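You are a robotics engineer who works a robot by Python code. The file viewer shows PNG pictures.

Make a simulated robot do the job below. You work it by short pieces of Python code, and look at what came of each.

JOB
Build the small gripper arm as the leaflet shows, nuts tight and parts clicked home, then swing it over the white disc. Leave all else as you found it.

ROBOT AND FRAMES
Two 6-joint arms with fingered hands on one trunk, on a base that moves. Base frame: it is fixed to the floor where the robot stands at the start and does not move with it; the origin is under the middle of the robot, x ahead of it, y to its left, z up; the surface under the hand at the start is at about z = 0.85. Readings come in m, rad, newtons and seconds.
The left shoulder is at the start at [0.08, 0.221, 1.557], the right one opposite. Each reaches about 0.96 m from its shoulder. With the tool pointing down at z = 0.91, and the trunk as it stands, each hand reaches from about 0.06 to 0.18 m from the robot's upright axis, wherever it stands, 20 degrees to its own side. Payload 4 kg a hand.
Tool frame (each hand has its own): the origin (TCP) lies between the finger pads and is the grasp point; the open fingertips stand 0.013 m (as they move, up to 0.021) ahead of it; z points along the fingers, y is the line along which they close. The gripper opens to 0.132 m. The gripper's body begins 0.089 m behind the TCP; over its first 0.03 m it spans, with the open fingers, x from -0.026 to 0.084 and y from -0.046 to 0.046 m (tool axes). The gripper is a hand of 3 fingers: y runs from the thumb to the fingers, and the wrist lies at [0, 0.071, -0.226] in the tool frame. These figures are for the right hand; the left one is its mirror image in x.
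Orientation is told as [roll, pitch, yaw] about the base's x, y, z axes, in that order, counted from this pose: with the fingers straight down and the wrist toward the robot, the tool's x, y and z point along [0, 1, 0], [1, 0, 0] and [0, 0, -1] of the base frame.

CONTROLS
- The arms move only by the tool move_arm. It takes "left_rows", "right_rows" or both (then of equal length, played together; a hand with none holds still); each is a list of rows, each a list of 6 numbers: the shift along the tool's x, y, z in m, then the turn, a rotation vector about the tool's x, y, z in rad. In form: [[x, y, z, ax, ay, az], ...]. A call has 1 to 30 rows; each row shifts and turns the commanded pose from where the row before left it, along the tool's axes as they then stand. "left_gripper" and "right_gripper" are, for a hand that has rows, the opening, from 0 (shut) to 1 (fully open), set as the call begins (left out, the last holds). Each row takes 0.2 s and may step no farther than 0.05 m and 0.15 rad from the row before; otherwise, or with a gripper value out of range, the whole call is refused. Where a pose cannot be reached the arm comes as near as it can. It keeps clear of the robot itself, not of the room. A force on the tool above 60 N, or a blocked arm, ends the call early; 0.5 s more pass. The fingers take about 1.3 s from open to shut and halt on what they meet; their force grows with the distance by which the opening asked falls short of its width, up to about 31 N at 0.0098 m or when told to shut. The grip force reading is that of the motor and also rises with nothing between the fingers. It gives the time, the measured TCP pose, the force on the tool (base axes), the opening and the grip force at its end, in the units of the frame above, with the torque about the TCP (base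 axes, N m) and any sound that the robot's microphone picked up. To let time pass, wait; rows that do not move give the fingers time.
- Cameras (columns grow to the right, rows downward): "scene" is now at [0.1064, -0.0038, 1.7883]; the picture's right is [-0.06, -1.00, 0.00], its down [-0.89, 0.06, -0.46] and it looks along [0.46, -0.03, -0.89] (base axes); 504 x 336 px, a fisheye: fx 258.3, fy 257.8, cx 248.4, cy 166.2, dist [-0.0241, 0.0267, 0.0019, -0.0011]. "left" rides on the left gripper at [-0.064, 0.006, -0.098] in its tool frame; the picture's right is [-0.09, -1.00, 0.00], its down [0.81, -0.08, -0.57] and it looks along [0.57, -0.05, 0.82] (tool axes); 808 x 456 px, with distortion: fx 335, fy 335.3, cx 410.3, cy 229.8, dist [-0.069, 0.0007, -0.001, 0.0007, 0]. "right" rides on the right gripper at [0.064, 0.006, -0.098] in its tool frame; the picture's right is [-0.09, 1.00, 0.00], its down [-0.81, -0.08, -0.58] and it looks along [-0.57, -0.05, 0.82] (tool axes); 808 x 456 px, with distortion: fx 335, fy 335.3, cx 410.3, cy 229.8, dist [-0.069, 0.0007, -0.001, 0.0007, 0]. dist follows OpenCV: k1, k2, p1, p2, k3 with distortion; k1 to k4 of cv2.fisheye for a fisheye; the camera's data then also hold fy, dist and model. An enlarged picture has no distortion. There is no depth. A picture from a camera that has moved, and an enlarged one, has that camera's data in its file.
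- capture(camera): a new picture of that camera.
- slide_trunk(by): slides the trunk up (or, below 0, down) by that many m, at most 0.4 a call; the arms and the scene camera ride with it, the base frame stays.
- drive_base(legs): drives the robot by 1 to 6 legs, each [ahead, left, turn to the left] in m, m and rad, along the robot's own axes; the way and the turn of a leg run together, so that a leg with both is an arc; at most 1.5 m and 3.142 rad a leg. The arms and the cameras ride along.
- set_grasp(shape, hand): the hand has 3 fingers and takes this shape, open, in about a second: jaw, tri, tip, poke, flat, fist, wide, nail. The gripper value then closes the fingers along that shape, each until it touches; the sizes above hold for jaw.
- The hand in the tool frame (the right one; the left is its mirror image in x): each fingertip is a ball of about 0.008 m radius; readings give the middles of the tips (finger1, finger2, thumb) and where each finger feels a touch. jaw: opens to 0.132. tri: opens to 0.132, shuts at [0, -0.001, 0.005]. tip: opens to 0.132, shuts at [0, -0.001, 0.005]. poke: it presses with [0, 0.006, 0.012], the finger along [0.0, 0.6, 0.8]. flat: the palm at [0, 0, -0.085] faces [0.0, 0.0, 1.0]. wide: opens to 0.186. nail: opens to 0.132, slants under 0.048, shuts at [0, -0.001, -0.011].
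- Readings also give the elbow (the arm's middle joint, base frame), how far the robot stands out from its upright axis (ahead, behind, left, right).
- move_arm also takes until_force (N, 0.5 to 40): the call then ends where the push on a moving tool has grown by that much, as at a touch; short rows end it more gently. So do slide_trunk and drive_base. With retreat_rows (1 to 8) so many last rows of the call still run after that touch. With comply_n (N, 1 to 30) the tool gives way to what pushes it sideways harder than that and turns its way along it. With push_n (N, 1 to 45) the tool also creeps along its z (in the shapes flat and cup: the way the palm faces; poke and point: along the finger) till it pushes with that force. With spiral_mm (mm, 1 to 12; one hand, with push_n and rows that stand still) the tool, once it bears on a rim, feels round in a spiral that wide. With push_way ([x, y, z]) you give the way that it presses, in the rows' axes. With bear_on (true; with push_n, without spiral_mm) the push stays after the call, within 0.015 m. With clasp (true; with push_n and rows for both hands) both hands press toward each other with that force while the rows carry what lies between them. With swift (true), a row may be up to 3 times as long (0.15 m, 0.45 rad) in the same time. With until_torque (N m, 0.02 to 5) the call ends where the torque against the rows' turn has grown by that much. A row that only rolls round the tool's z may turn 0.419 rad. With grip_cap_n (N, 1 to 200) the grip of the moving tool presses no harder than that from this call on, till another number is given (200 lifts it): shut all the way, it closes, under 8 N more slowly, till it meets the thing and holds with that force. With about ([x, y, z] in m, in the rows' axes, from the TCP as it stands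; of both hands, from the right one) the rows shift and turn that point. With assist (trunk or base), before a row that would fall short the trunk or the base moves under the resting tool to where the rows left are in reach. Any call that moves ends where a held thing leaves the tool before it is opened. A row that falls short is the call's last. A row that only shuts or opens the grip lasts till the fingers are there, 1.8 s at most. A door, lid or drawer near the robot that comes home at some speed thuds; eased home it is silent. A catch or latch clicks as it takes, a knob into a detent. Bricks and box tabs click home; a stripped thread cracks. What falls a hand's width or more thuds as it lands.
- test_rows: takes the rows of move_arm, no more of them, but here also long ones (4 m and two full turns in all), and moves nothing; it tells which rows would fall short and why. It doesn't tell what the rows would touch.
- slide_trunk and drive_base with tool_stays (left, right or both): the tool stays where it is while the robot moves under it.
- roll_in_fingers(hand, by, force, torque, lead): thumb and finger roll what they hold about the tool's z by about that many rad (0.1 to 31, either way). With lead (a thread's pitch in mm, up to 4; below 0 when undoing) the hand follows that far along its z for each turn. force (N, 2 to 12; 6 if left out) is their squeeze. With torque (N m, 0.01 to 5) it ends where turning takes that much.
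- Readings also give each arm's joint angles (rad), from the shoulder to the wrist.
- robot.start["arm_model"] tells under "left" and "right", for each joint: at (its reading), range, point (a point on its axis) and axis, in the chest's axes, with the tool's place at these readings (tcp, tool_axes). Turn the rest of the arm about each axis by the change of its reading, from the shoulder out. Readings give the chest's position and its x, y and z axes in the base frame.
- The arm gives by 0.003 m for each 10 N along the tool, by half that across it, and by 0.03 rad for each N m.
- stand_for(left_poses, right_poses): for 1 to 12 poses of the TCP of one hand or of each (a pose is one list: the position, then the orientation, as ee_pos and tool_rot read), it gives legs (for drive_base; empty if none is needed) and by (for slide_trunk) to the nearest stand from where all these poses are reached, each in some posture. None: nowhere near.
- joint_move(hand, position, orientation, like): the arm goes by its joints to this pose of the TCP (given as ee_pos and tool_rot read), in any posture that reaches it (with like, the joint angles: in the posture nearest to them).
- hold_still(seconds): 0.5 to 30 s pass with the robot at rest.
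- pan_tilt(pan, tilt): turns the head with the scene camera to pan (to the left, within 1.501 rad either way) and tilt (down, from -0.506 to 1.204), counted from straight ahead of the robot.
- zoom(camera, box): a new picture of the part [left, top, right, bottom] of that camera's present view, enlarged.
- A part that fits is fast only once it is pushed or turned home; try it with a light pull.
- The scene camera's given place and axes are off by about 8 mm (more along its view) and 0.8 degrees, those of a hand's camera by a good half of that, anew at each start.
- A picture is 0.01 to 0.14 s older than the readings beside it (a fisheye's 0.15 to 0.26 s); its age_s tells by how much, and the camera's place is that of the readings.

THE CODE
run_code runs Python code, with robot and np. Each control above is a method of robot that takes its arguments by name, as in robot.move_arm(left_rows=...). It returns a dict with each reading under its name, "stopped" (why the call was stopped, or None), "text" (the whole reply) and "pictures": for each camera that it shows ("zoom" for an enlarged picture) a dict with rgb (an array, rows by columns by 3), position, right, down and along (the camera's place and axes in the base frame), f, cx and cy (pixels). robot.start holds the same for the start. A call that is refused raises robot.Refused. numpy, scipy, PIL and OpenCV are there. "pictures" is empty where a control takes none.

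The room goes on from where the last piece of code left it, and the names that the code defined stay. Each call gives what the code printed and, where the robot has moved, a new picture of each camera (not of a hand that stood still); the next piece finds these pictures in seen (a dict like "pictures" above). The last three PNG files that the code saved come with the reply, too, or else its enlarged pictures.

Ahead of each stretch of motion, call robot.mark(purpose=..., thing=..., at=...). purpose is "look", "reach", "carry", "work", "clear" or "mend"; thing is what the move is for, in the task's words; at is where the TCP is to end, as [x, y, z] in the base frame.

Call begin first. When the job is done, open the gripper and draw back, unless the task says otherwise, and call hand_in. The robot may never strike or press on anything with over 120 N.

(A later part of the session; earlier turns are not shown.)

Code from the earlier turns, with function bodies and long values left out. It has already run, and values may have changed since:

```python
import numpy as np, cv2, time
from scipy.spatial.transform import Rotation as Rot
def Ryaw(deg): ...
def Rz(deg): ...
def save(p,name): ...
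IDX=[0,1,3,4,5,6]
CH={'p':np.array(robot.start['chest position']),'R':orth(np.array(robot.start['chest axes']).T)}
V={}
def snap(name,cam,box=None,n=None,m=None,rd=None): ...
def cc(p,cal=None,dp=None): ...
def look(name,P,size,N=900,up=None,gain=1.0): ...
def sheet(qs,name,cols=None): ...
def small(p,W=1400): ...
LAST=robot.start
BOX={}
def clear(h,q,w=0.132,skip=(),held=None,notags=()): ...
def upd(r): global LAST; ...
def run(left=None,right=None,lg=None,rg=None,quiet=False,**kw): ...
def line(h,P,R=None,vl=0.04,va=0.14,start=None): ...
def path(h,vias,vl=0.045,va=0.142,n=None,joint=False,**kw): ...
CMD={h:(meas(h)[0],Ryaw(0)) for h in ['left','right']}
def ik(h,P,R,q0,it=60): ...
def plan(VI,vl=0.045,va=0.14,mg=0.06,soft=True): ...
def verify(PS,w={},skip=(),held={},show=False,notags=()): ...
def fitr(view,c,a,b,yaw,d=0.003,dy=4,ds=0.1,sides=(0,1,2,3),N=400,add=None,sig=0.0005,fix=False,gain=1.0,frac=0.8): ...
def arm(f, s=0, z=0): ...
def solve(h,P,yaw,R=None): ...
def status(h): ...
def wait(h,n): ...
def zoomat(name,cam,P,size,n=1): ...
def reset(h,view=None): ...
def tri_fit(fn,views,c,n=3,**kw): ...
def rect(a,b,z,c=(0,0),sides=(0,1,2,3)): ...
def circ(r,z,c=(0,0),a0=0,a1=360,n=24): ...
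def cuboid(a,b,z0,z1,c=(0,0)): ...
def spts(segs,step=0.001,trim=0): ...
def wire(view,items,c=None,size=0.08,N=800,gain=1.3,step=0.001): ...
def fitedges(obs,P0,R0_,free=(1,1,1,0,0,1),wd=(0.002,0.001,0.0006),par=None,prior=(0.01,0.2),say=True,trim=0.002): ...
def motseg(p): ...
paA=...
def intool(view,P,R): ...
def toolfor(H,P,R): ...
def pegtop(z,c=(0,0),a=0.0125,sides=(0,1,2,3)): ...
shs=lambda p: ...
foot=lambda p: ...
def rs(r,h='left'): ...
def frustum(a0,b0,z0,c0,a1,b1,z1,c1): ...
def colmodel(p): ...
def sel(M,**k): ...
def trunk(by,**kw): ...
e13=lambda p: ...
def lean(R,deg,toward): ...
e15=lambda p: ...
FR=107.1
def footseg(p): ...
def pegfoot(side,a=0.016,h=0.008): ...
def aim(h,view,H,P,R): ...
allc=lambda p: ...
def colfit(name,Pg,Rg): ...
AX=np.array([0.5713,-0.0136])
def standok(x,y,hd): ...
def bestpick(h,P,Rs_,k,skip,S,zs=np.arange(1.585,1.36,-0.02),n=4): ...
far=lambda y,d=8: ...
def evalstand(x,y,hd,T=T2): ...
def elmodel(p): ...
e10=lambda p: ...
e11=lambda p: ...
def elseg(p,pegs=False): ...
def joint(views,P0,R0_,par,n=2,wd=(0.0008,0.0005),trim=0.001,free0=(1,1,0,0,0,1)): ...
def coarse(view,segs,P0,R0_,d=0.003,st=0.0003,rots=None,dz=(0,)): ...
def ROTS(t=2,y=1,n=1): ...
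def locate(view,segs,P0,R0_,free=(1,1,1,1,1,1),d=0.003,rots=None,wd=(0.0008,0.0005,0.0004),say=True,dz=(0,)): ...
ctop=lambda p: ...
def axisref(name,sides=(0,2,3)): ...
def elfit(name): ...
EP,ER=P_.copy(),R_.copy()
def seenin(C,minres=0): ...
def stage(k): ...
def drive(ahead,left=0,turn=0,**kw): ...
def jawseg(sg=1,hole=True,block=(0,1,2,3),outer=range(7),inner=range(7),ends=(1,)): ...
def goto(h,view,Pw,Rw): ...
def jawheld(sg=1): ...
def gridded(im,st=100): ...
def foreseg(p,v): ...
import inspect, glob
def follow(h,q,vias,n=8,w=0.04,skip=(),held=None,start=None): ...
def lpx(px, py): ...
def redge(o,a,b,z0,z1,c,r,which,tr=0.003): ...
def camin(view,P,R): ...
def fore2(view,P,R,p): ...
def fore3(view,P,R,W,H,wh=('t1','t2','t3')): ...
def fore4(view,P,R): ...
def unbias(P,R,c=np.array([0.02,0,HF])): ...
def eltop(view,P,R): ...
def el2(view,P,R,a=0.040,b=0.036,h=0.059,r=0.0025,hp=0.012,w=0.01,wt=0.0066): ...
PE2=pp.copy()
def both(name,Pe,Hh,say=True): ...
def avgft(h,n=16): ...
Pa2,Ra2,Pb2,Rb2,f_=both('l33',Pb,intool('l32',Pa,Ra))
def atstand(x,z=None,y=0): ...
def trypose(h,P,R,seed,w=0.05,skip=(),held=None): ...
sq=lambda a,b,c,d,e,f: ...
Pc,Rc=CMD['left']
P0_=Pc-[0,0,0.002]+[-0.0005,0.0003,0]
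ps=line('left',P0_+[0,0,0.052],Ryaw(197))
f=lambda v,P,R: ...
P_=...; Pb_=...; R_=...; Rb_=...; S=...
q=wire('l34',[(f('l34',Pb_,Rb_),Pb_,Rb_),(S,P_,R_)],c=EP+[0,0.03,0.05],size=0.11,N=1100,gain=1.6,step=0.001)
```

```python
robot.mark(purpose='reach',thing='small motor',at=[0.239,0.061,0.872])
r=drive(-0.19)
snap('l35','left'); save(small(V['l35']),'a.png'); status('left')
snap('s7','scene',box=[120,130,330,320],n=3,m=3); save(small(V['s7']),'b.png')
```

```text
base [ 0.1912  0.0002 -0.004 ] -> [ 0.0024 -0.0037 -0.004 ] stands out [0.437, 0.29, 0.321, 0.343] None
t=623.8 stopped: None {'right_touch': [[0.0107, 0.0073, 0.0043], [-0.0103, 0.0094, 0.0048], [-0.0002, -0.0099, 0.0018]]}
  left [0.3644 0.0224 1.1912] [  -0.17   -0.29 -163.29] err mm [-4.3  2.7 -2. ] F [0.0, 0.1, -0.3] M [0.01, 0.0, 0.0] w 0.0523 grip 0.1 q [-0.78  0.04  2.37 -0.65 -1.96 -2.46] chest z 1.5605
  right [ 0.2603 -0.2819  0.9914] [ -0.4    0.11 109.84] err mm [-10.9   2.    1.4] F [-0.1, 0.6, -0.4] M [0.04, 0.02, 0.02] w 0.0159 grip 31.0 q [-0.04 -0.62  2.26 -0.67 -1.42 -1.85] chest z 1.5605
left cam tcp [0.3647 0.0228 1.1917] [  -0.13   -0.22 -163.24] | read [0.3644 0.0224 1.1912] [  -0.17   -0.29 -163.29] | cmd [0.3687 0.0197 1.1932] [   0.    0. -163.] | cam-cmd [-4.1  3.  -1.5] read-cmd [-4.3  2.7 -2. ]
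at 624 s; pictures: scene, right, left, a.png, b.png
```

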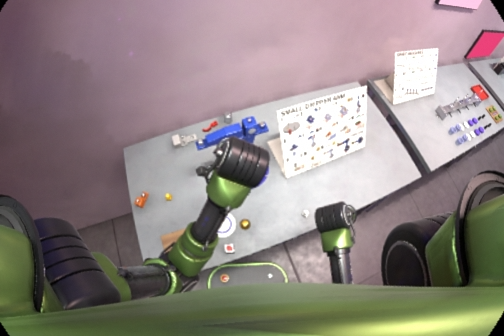

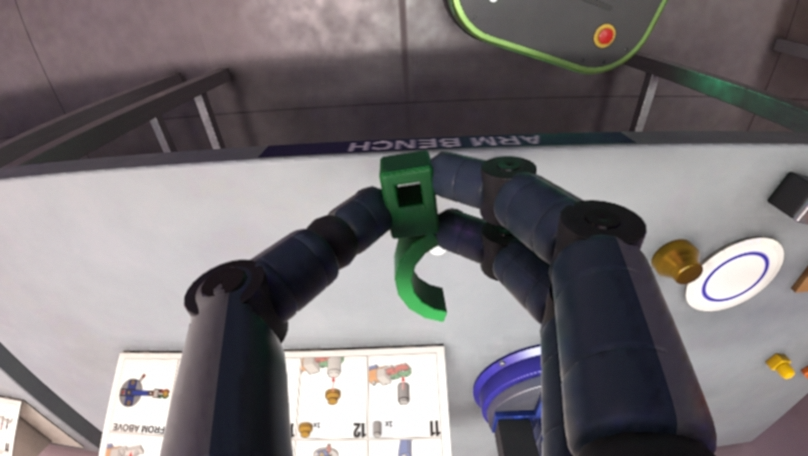

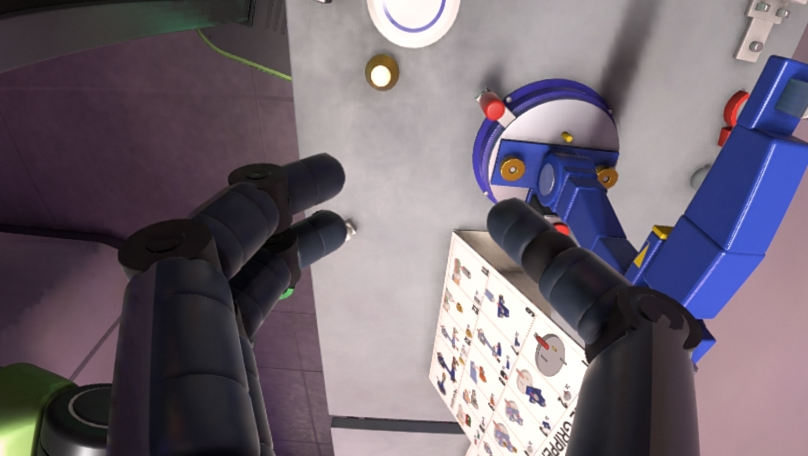

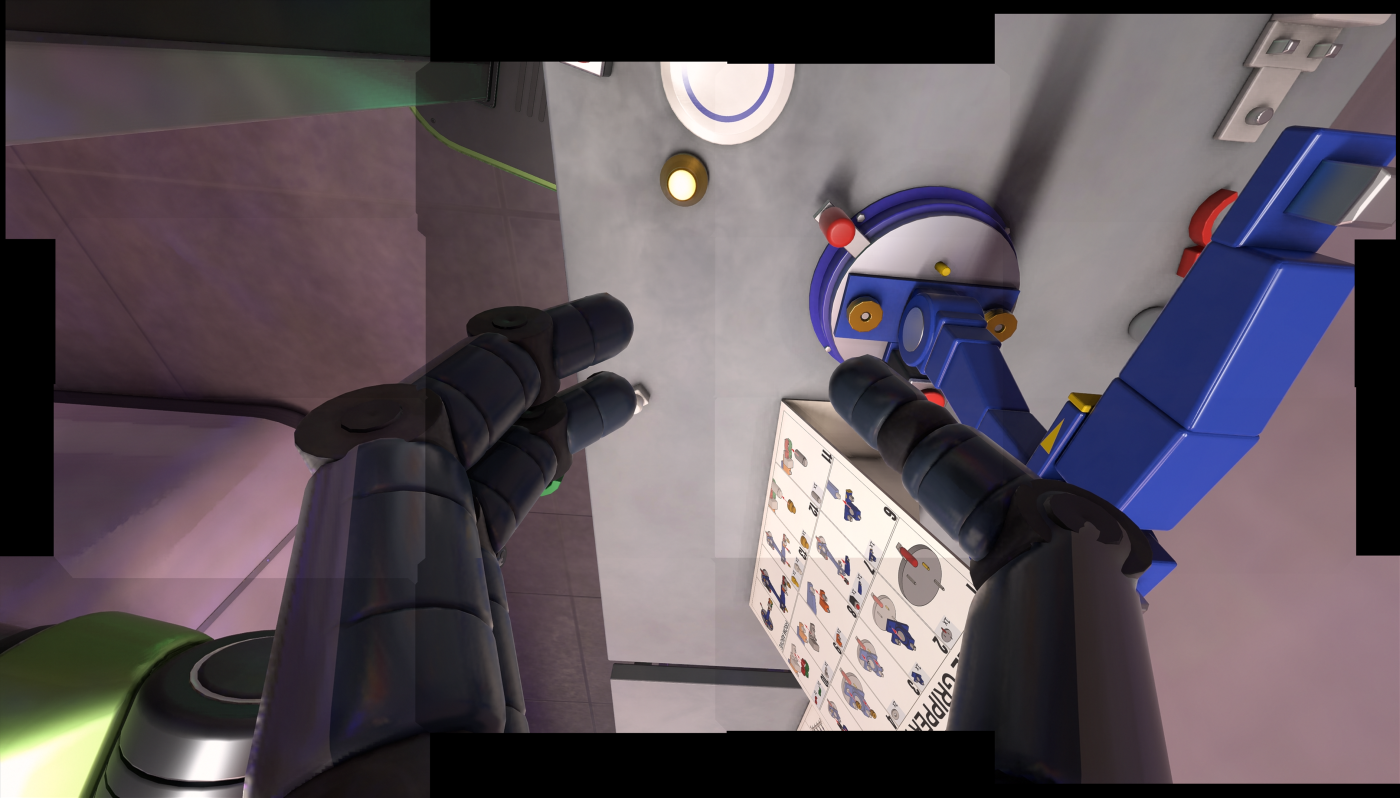

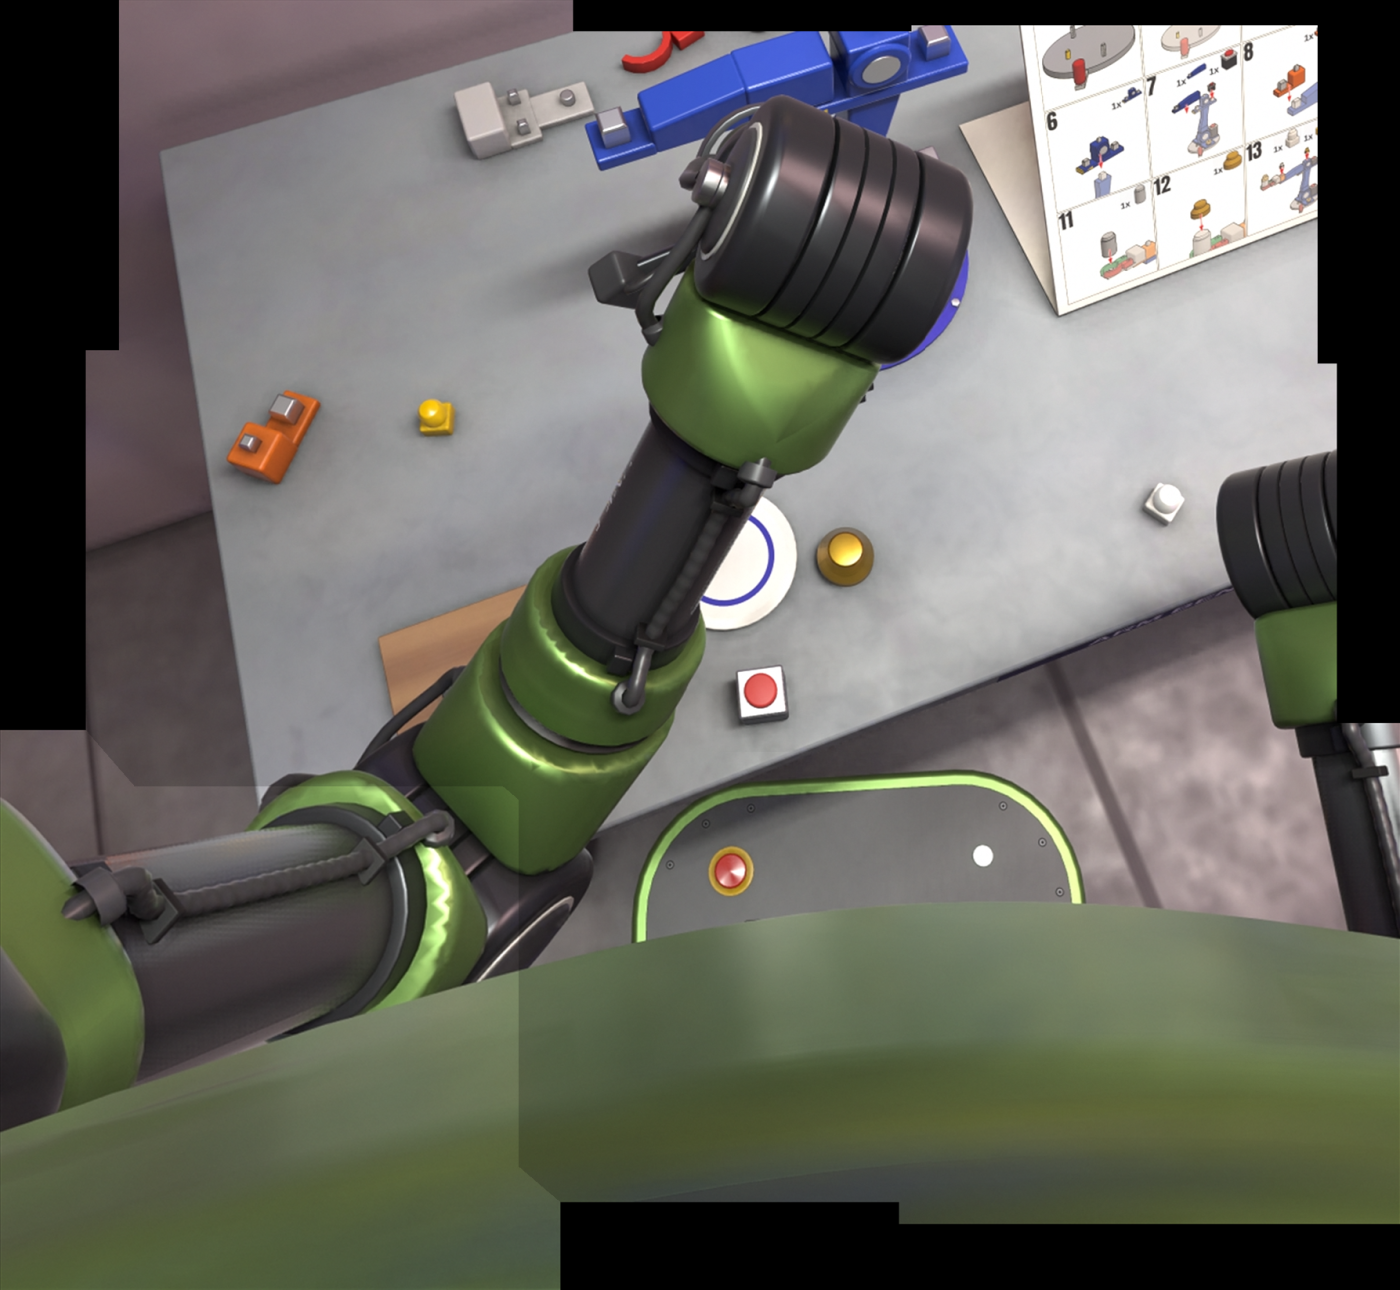

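```python
reset('left','l35'); reset('right')
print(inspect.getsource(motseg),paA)
C=np.array([0.239,0.061,0.885]); print(seenin(C))
qs=[fitr(v,C,0.034,0.034,4,d=0.008) for v in ('s7',)]; print([(q['c'],q['yaw']) for q in qs])
sheet([look(v,C,0.09,500) for _,v in seenin(C)[:6]],'a.png',3)
Gm=np.r_[qs[0]['c'][:2],0.872]
PS=plan({'left':[([0.30,0.045,1.06],Ryaw(190)),(Gm+[0,0,0.05],lean(Ryaw(184),1.5,184))]}); verify(PS,w={'left':0.055},skip=('table',))
```

```text
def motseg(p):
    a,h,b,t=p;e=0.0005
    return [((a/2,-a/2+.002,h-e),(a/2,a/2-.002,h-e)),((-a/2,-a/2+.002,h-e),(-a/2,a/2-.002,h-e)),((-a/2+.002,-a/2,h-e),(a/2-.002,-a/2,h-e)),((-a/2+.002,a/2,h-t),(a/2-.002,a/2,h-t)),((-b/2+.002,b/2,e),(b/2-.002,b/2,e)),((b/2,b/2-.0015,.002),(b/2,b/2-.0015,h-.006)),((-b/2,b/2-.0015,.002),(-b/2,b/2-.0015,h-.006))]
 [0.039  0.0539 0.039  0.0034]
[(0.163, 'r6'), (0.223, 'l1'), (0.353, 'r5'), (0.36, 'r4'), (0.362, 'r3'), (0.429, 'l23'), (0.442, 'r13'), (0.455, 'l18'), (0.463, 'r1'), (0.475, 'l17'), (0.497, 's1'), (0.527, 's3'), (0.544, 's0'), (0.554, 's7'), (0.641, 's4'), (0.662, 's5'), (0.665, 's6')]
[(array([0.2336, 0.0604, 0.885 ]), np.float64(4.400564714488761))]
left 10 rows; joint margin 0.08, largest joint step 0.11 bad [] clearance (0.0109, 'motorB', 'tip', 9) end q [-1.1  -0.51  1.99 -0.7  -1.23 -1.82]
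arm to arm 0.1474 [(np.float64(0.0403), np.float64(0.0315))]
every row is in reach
at 624 s; pictures: scene, a.png
```

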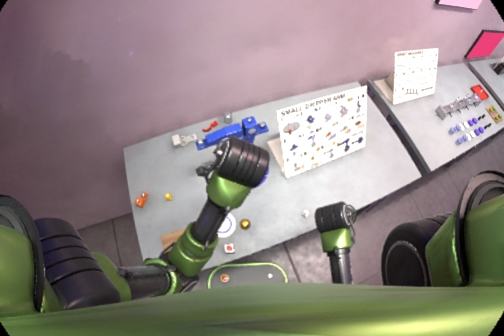

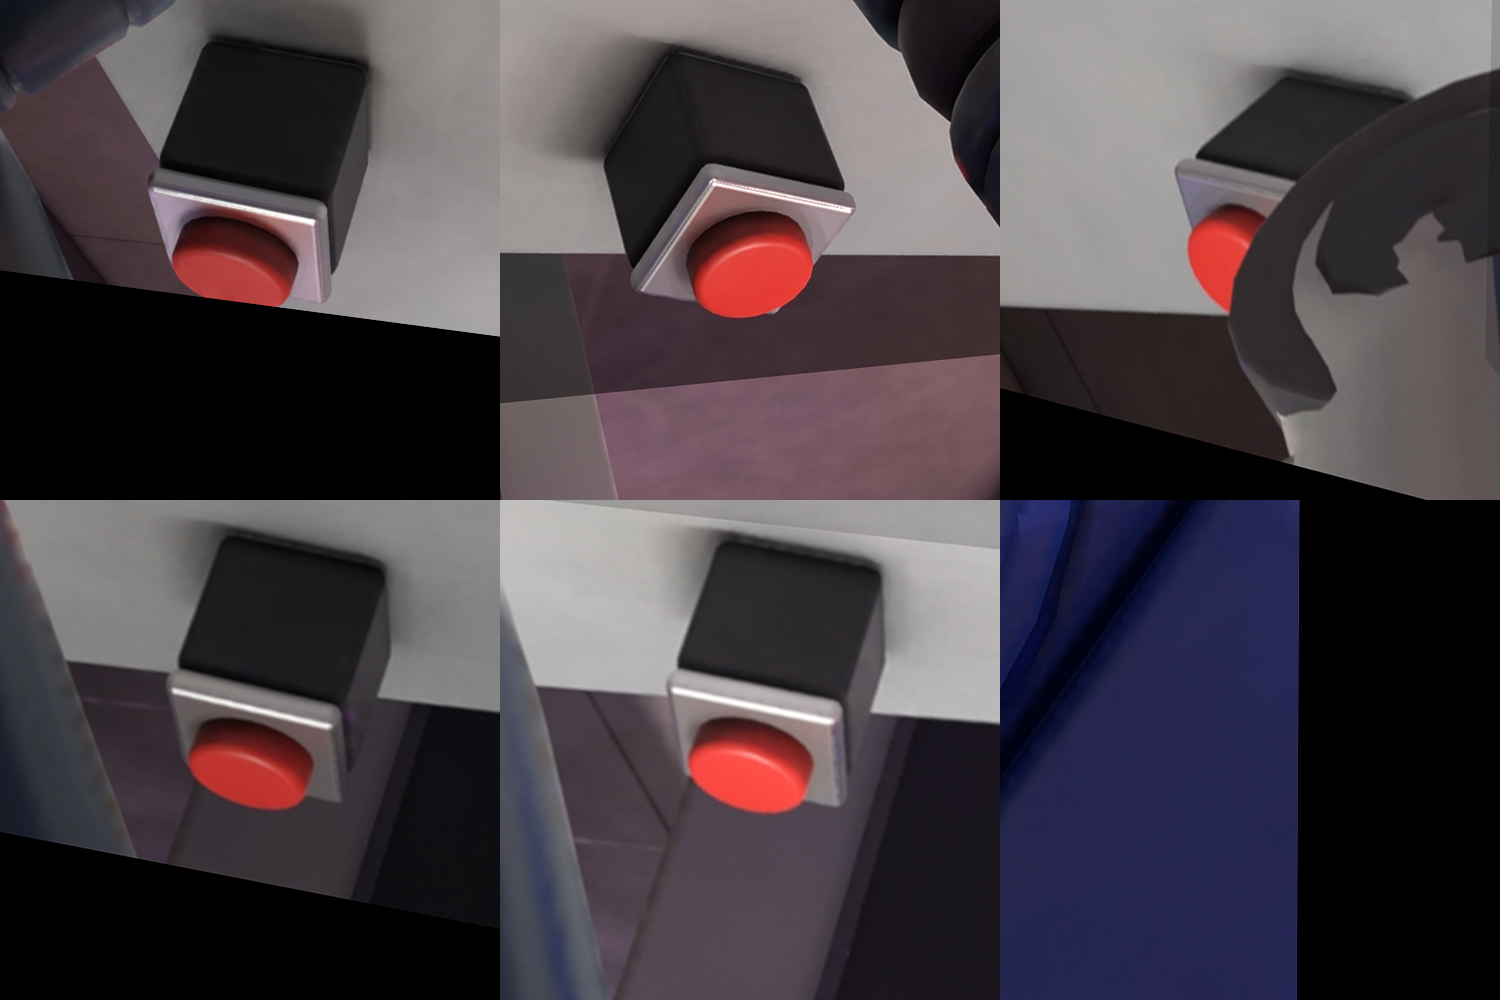

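```python
Gm=np.array([0.236,0.061,0.872]); Rm=lean(Ryaw(184.4),1.5,184)
PS=plan({'left':[([0.30,0.045,1.06],Ryaw(190)),(Gm+[0,0,0.055],Rm)]})
r=run(lg=0.056/0.132,**PS)
snap('l36','left',box=[250,0,570,340],n=2,m=2); status('left')
def mot2(view,P,R,p,wh=('t0','t1','t2','t3'),body=True):
    a,h,b,t=p;o=camin(view,P,R);S=redge(o,a,a,h-t,h,(0,0),0.0008,[w for w in wh if (o[:2]@[(1,0),(0,1),(-1,0),(0,-1)][int(w[1])])<a/2])
    vis=[k for k in range(4) if (o[:2]@[(1,0),(0,1),(-1,0),(0,-1)][k])>a/2+0.004]
    S+=redge(o,a,a,h-t,h,(0,0),0.0008,['b%d'%k for k in vis])
    if body:
        S+=redge(o,b,b,0,h-t,(0,0),0.002,['b%d'%k for k in vis])
        S+=[(s[0],s[0]+(s[1]-s[0])*0.8) for s in redge(o,b,b,0,h-t,(0,0),0.002,['v%d'%k for k in range(4) if (k in vis)!=((k-1)%4 in vis)])]
    return S
pB=np.array([0.033,0.040,0.032,0.003]); PB=np.array([0.239,0.061,0.85]); RB_=Rz(94.4)
sheet([wire(v,[(mot2(v,PB,RB_,pB),PB,RB_)],size=0.08,N=600) for v in ('l36','r6','l1')],'a.png')
```

```text
t=627.2 stopped: None {'right_touch': [[0.0107, 0.0086, 0.0034], [-0.011, 0.008, 0.004], [-0.0003, -0.0103, 0.0027]], "left joints allow a turn about the tool's z of": [0.698, -1.047]}
  left [0.2352 0.0582 0.9281] [  -0.06    1.38 -175.38] err mm [-0.8 -2.8  1.1] F [-0.1, 0.9, -0.2] M [-0.01, 0.03, 0.0] w 0.0555 grip 0.0 q [-1.13 -0.52  2.01 -0.7  -1.28 -1.8 ] chest z 1.5586
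left cam tcp [0.2345 0.0582 0.9274] [  -0.13    1.42 -175.28] | read [0.2352 0.0582 0.9281] [  -0.06    1.38 -175.38] | cmd [0.236 0.061 0.927] [   0.01    1.5  -175.6 ] | cam-cmd [-1.5 -2.8  0.4] read-cmd [-0.8 -2.8  1.1]
at 627 s; pictures: scene, left, a.png
```

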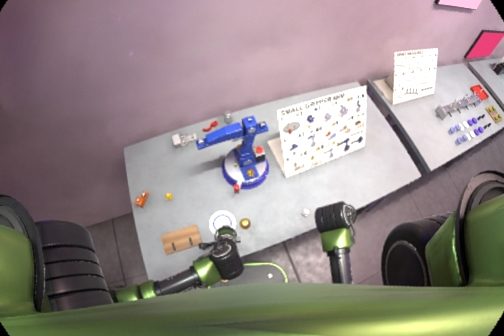

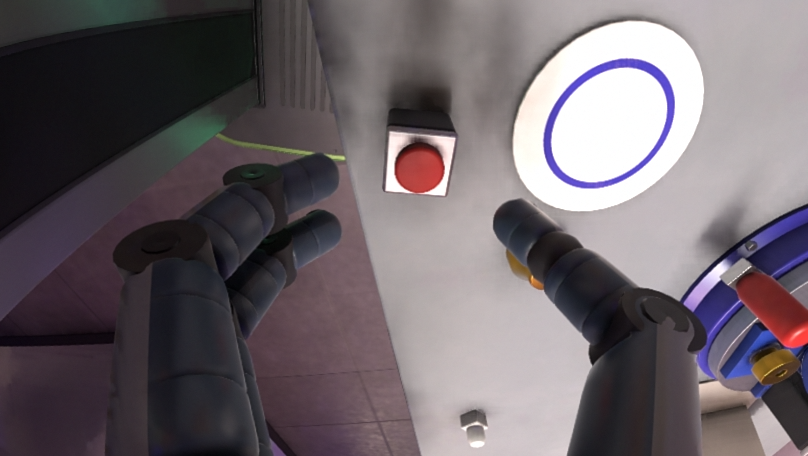

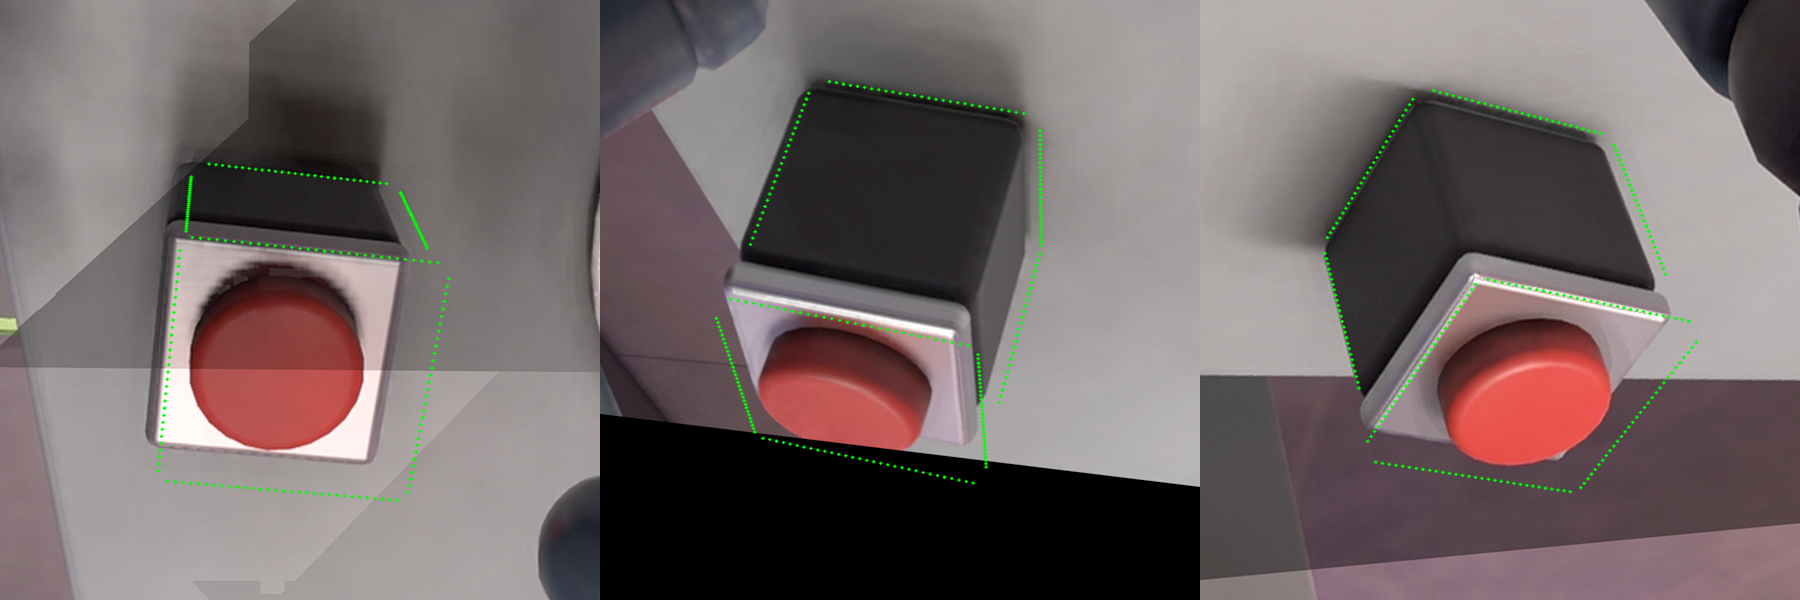

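```python
zoomat('l36','left',[0.236,0.061,0.875],0.06)
pB=np.array([0.030,0.037,0.030,0.0033]); PP={}
for v in ('l36','r6','l1'):
    P_,R_=locate(v,mot2(v,PB,RB_,pB),PB,RB_,free=(1,1,0,0,0,1),d=0.005,rots=ROTS(0,2),wd=(0.0012,0.0008),say=False)
    P_,R_,p_=fitedges([(v,lambda p:mot2(v,P_,R_,p))],P_,R_,free=(1,1,0,0,0,1),par=pB,wd=(0.0012,0.0008,0.0005),trim=0.001); PP[v]=(P_,R_,p_)
sheet([wire(v,[(mot2(v,*PP[v]),*PP[v][:2])],size=0.07,N=600) for v in PP],'a.png')
snap('s8','scene',box=[165,105,285,200],n=2,m=2); save(small(V['s8']),'b.png')
```

```text
fit [0.2355 0.0608 0.85  ] rpy [ 0.    0.   94.31] par [30.49 32.05 32.04  4.84] rms mm 0.02
fit [0.239  0.0614 0.85  ] rpy [ 0.    0.   94.79] par [30.25 38.72 28.21  3.99] rms mm 0.03
fit [0.2391 0.0623 0.85  ] rpy [ 0.    0.   94.14] par [31.99 35.32 30.79  3.14] rms mm 0.02
at 627 s; pictures: a.png, b.png
```

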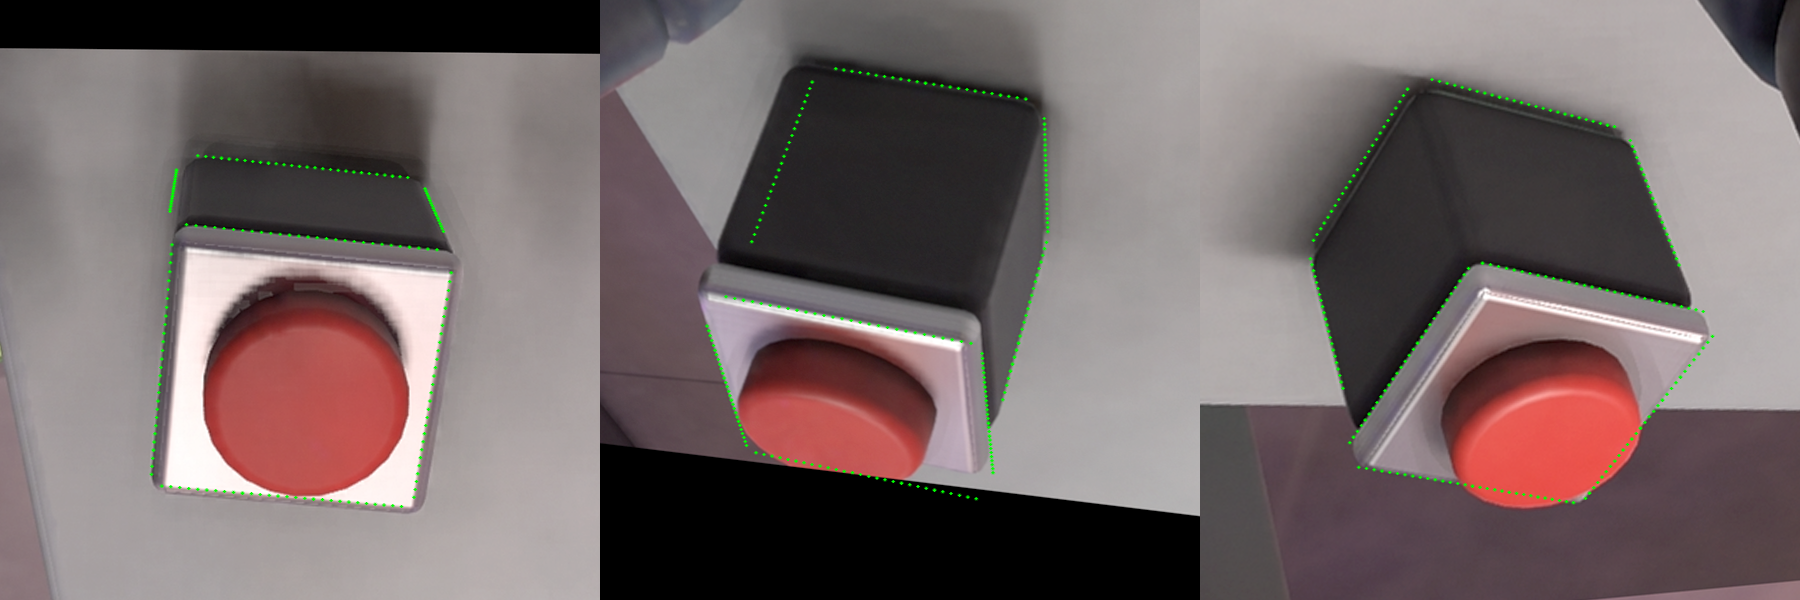

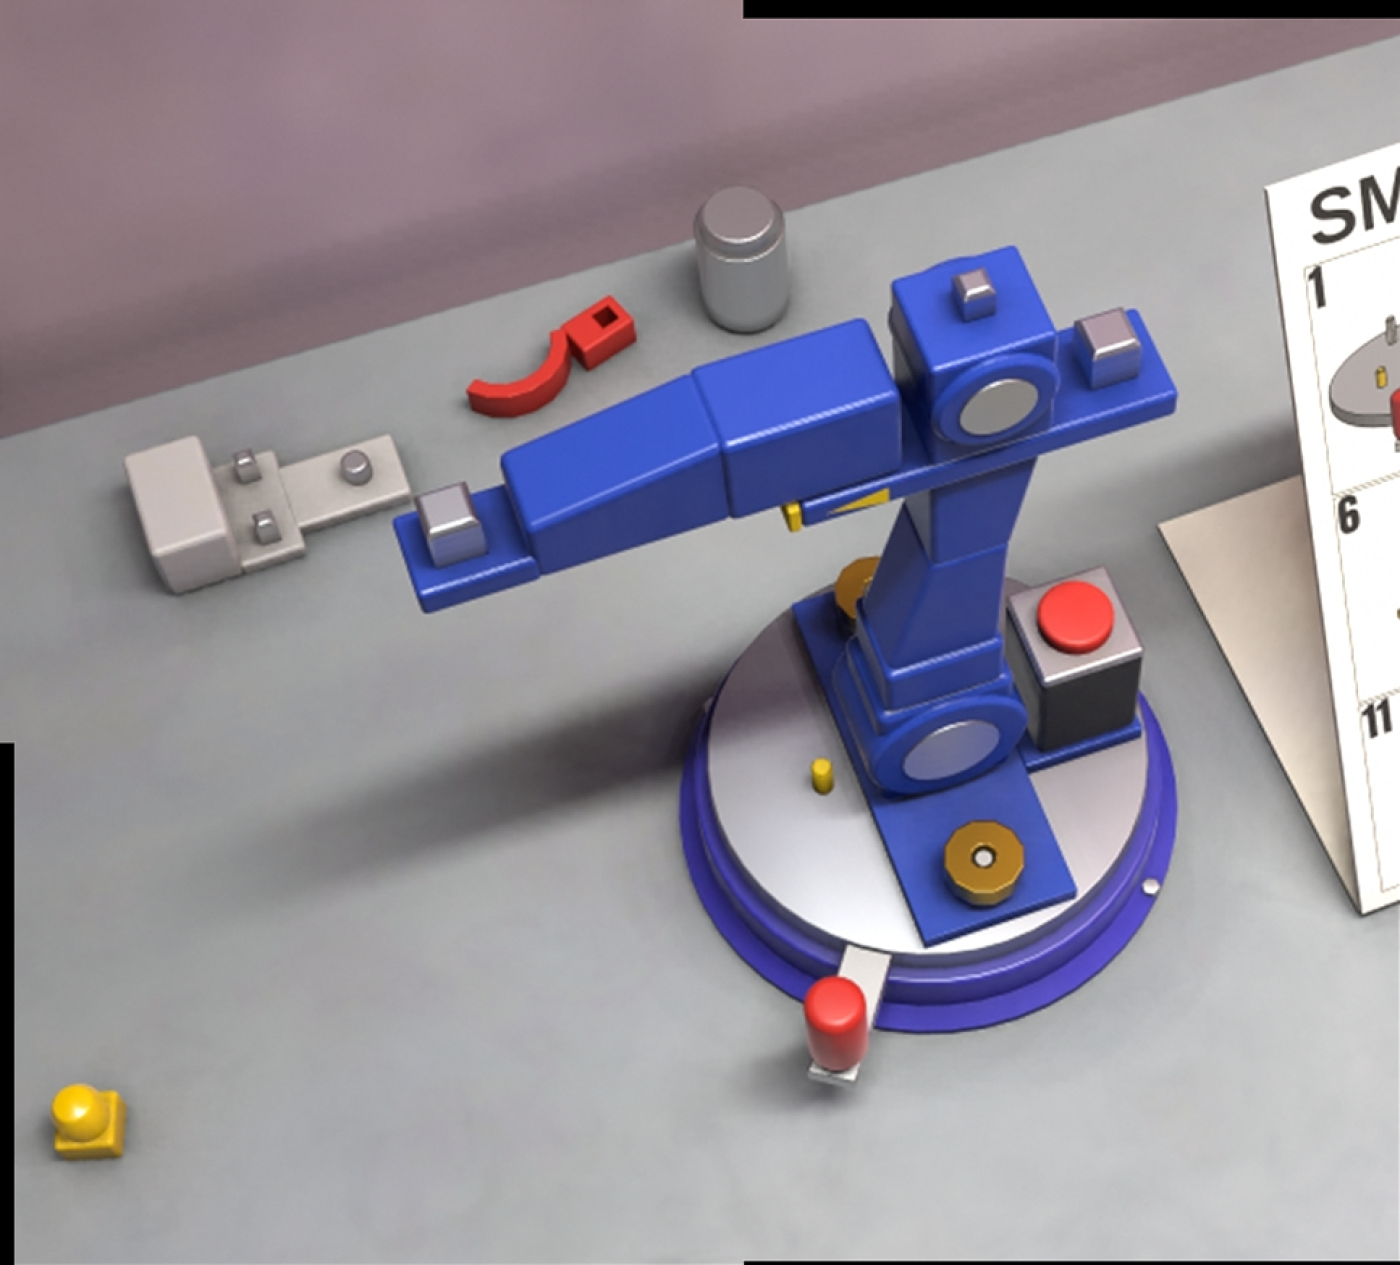

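```python
pB=np.array([0.032,0.035,0.0318,0.0033]); P_,R_=PP['l36'][:2]
P_,R_=locate('l36',mot2('l36',P_,R_,pB),P_,R_,free=(1,1,0,0,0,1),d=0.003,rots=ROTS(0,1))
save(wire('l36',[(mot2('l36',P_,R_,pB),P_,R_)],size=0.06,N=700),'b.png')
yw=Rot.from_matrix(R_).as_euler('xyz',degrees=True)[2]+90
Gm=P_+R_@[-0.0008,0,0.023]; Pc,Rc=goto('left','l36',Gm,lean(Ryaw(yw),1.5,yw)); Pn=CMD['left'][0]
ps=path('left',[(np.r_[Pc[:2],Pn[2]-0.018],Rc),(Pc,Rc)],vl=0.018); verify({'left':ps},skip=('table','motorB'))
r=run(left=ps,until_force=6)
zoomat('l37','left',P_+[0,0,0.03],0.06); status('left')
PB,RB_=locate('l37',mot2('l37',P_,R_,pB),P_,R_,free=(1,1,0,0,0,1),d=0.003,rots=ROTS(0,1)); print(intool('l37',PB,RB_))
save(wire('l37',[(mot2('l37',PB,RB_,pB),PB,RB_)],size=0.06,N=700),'a.png')
```

```text
fit [0.2341 0.0629 0.85  ] rpy [ 0.    0.   94.05] par [] rms mm 0.08
left 5 rows; joint margin 0.57, largest joint step 0.05 bad [] clearance (0.052, 'lid', 'finger', 4) end q [-1.09 -0.49  1.83 -0.73 -1.12 -1.73]
arm to arm 0.1806 [(np.float64(0.0157), np.float64(0.0074))]
every row is in reach
t=629.8 stopped: None {'right_touch': [[0.0105, 0.0079, 0.0047], [-0.0108, 0.0097, 0.0038], [0.0001, -0.0103, 0.0037]], "left joints allow a turn about the tool's z of": [0.698, -1.571]}
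  left [0.2366 0.0624 0.8719] [  -0.11    1.26 -176.3 ] err mm [ 1.  -2.4 -0.7] F [0.0, 0.6, 0.4] M [0.0, 0.0, 0.03] w 0.0555 grip 0.1 q [-1.11 -0.49  1.83 -0.74 -1.14 -1.72] chest z 1.5586
left cam tcp [0.2358 0.064  0.871 ] [  -0.17    1.27 -176.37] | read [0.2366 0.0624 0.8719] [  -0.11    1.26 -176.3 ] | cmd [0.2356 0.0648 0.8726] [   0.14    1.59 -176.27] | cam-cmd [ 0.2 -0.8 -1.6] read-cmd [ 1.  -2.4 -0.7]
fit [0.2349 0.0633 0.85  ] rpy [ 0.    0.   94.26] par [] rms mm 0.06
(array([0.0007, 0.0014, 0.0209]), array([[-0.9999,  0.0109, -0.0029],
       [ 0.011 ,  0.9997, -0.0222],
       [ 0.0027, -0.0223, -0.9997]]))
at 630 s; pictures: scene, left, b.png, a.png
```

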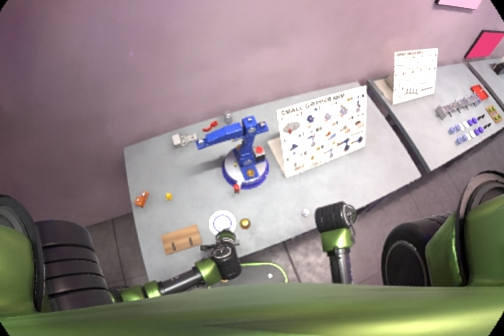

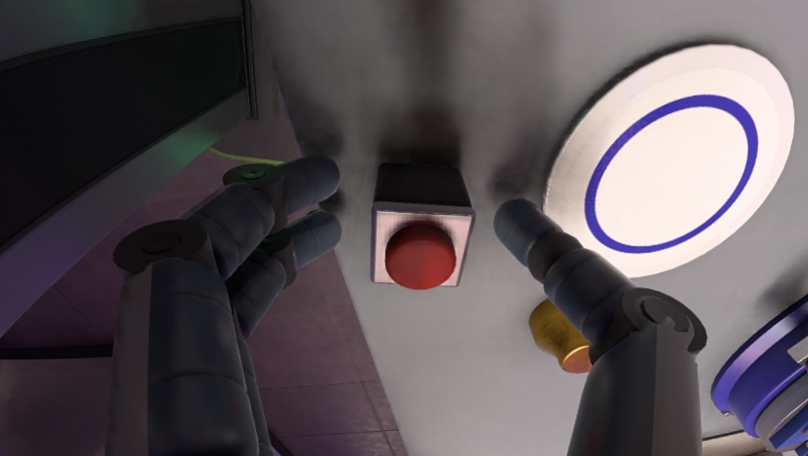

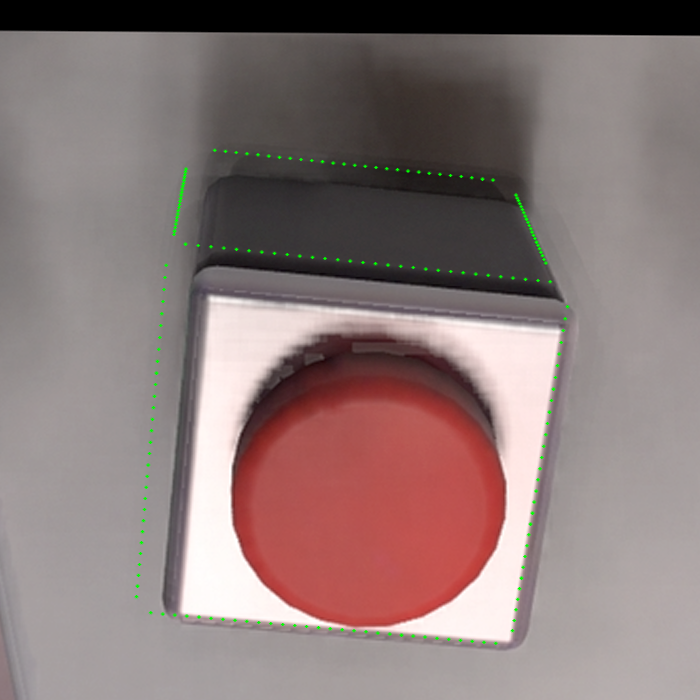

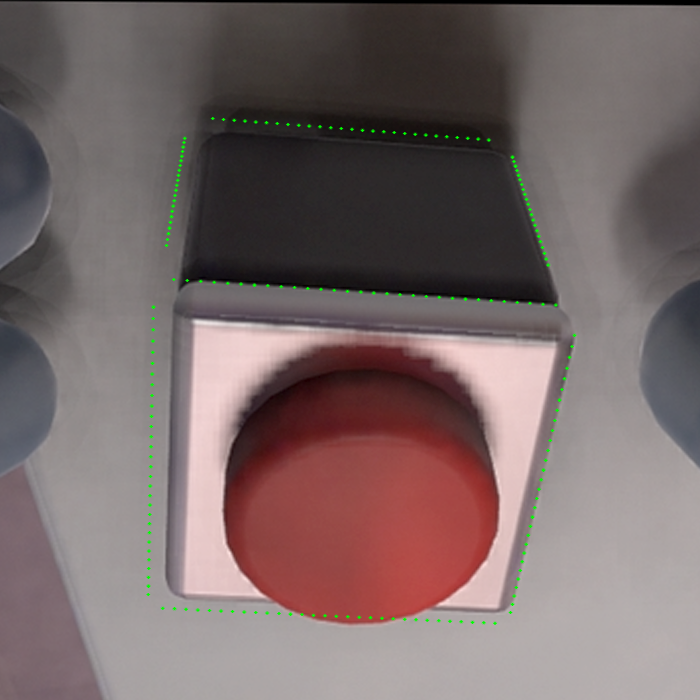

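```python
for h in (0.033,0.035,0.037):
    for v in ('l36','l37'):
        q=fitr(v,[0.2355,0.062,0.85+h],0.0278,0.0278,94.3,d=0.003,ds=0.05,frac=0.9); print(h,v,(q['c']*1000).round(2),round(q['a']*1000,2),round(q['b']*1000,2),round(q['yaw'],2))
        if h==0.035: PP[v]=q
sheet([PP['l36'],PP['l37']],'b.png')
def mot3(view,P,R,p):
    ai,h,b,t,a=p;o=camin(view,P,R)
    S=rect(ai,ai,h,sides=(0,1,3))+[((-ai/2,s*ai*0.47,h),(-ai/2,s*ai*0.3,h)) for s in (1,-1)]
    S+=redge(o,a,a,h-t,h,(0,0),0.001,['b0'])+redge(o,b,b,0,h-t,(0,0),0.002,['b0'])
    return S+[(s[0],s[0]+(s[1]-s[0])*0.8) for s in redge(o,b,b,0,h-t,(0,0),0.002,['v0','v1'])]
pB=np.array([PP['l37']['b'],0.035,0.030,0.004,0.0305]); P_=np.r_[PP['l37']['c'][:2],0.85]; R_=Rz(PP['l37']['yaw'])
save(wire('l37',[(mot3('l37',P_,R_,pB),P_,R_)],size=0.05,N=900,step=0.0005),'a.png')
```

```text
0.033 l36 [236.12  60.83 883.  ] 28.84 28.62 94.33
0.033 l37 [236.15  62.14 883.  ] 28.71 28.22 94.27
0.035 l36 [235.85  61.71 885.  ] 28.41 28.18 94.31
0.035 l37 [235.77  63.72 885.  ] 28.04 27.6 94.22
0.037 l36 [235.6   62.57 887.  ] 27.99 27.8 94.4
0.037 l37 [234.66  64.95 887.  ] 27.88 28.48 94.3
at 630 s; pictures: b.png, a.png
```

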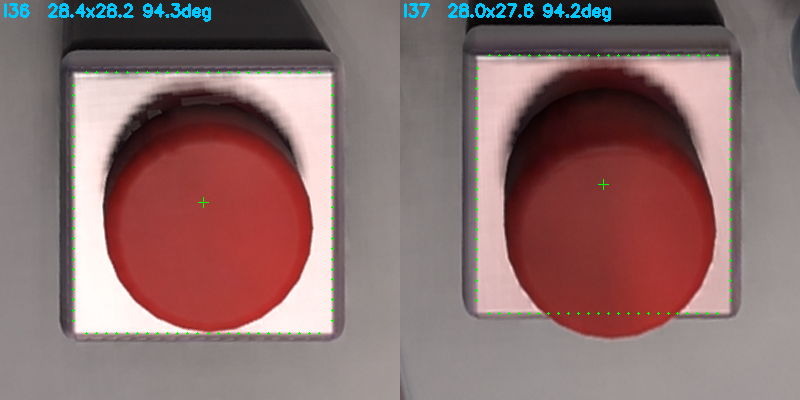

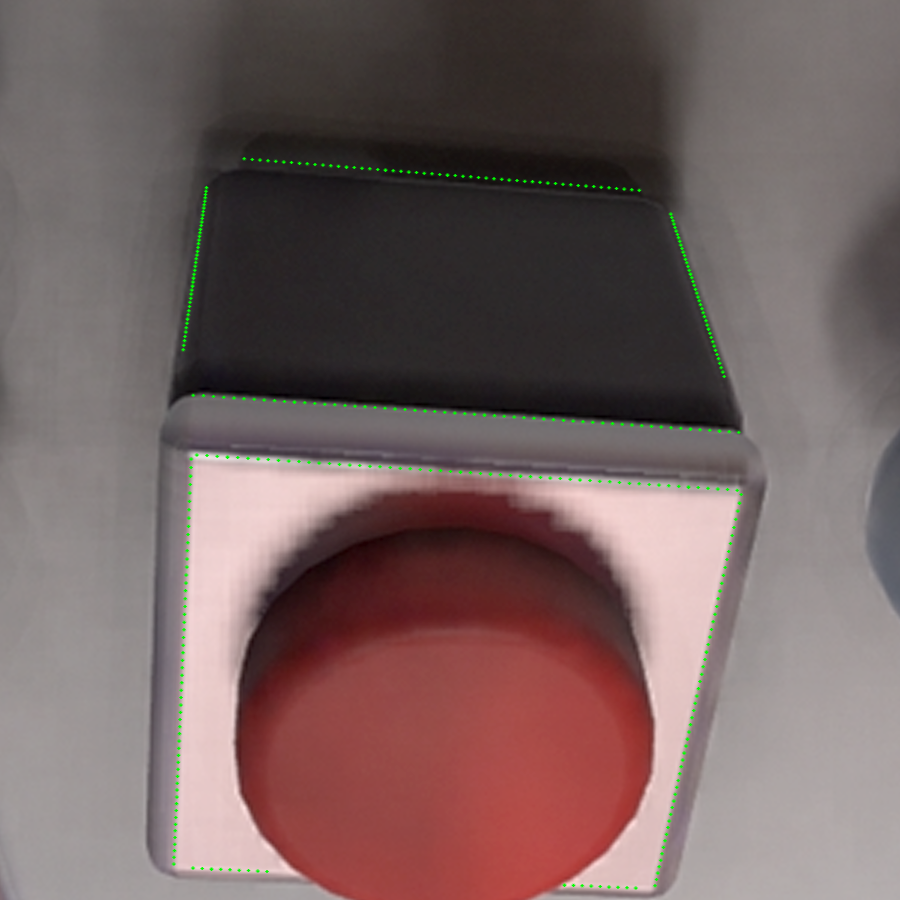

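```python
o=cc('l37')['position']; k=32/30.4; P_=o+(P_-o)*k; pB=pB*k
g3=lambda p:np.array([p[0],p[1],0.032,p[2],0.032])
P_,R_,p_=fitedges([('l37',lambda p:mot3('l37',P_,R_,g3(p)))],P_,R_,free=(1,1,1,0,0,1),par=pB[[0,1,3]]-[0,0.002,0],wd=(0.0012,0.0008,0.0005),trim=0.001); pB=g3(p_); PB,RB_=P_,R_
print(intool('l37',PB,RB_)[0])
P2_,R2_=locate('l36',mot3('l36',PB,RB_,pB),PB,RB_,free=(1,1,1,0,0,1),d=0.0024)
P3_,R3_=locate('l37',mot3('l37',PB,RB_,pB),PB,RB_,d=0.0003)
w1=wire('l37',[(mot3('l37',PB,RB_,pB),PB,RB_)],size=0.055,N=700,step=0.0005,gain=1.8)
r=run(left=wait('left',1),lg=0)
zoomat('l38','left',PB+[0,0,0.03],0.06)
P4_,R4_=locate('l38',mot3('l38',PB,RB_,pB),PB,RB_,d=0.003,rots=ROTS(2,1)); HB=intool('l38',P4_,R4_); print(HB[0],Rot.from_matrix(HB[1]@np.diag([-1,1,-1])).as_rotvec(degrees=True))
sheet([w1,wire('l38',[(mot3('l38',P4_,R4_,pB),P4_,R4_)],size=0.055,N=700,step=0.0005,gain=1.8)],'a.png')
```

```text
fit [0.2367 0.0599 0.8445] rpy [ 0.    0.   94.38] par [29.35 35.36  4.52] rms mm 0.03
[ 0.0043 -0.      0.0265]
fit [0.2365 0.0594 0.8443] rpy [ 0.    0.   94.38] par [] rms mm 0.02
fit [0.2365 0.0599 0.8447] rpy [ 0.32  0.11 94.23] par [] rms mm 0.03
t=631.7 stopped: None {'left_mean force': [-0.11, 0.17, 0.06], 'left_touch': [[-0.0118, 0.0166, 0.0042], [0.0105, 0.0162, 0.0049], [0.0002, -0.0148, 0.0038]], 'right_mean force': [0.12, 0.01, -0.28], 'right_touch': [[0.011, 0.0079, 0.0032], [-0.0107, 0.0092, 0.004], [0.0003, -0.01, 0.0031]], "left joints allow a turn about the tool's z of": [0.698, -1.571]}
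  left [0.2368 0.0624 0.8719] [   0.      1.26 -176.3 ] err mm [ 1.2 -2.4 -0.7] F [-0.3, -0.7, -0.9] M [0.0, -0.04, -0.01] w 0.0288 grip 30.9 q [-1.11 -0.49  1.83 -0.74 -1.14 -1.72] chest z 1.5586
fit [0.2368 0.06   0.8453] rpy [-2.17  0.12 94.21] par [] rms mm 0.04
[0.0041 0.     0.0257] [ 0.8946  0.2587 -0.6138]
at 632 s; pictures: scene, left, a.png
```

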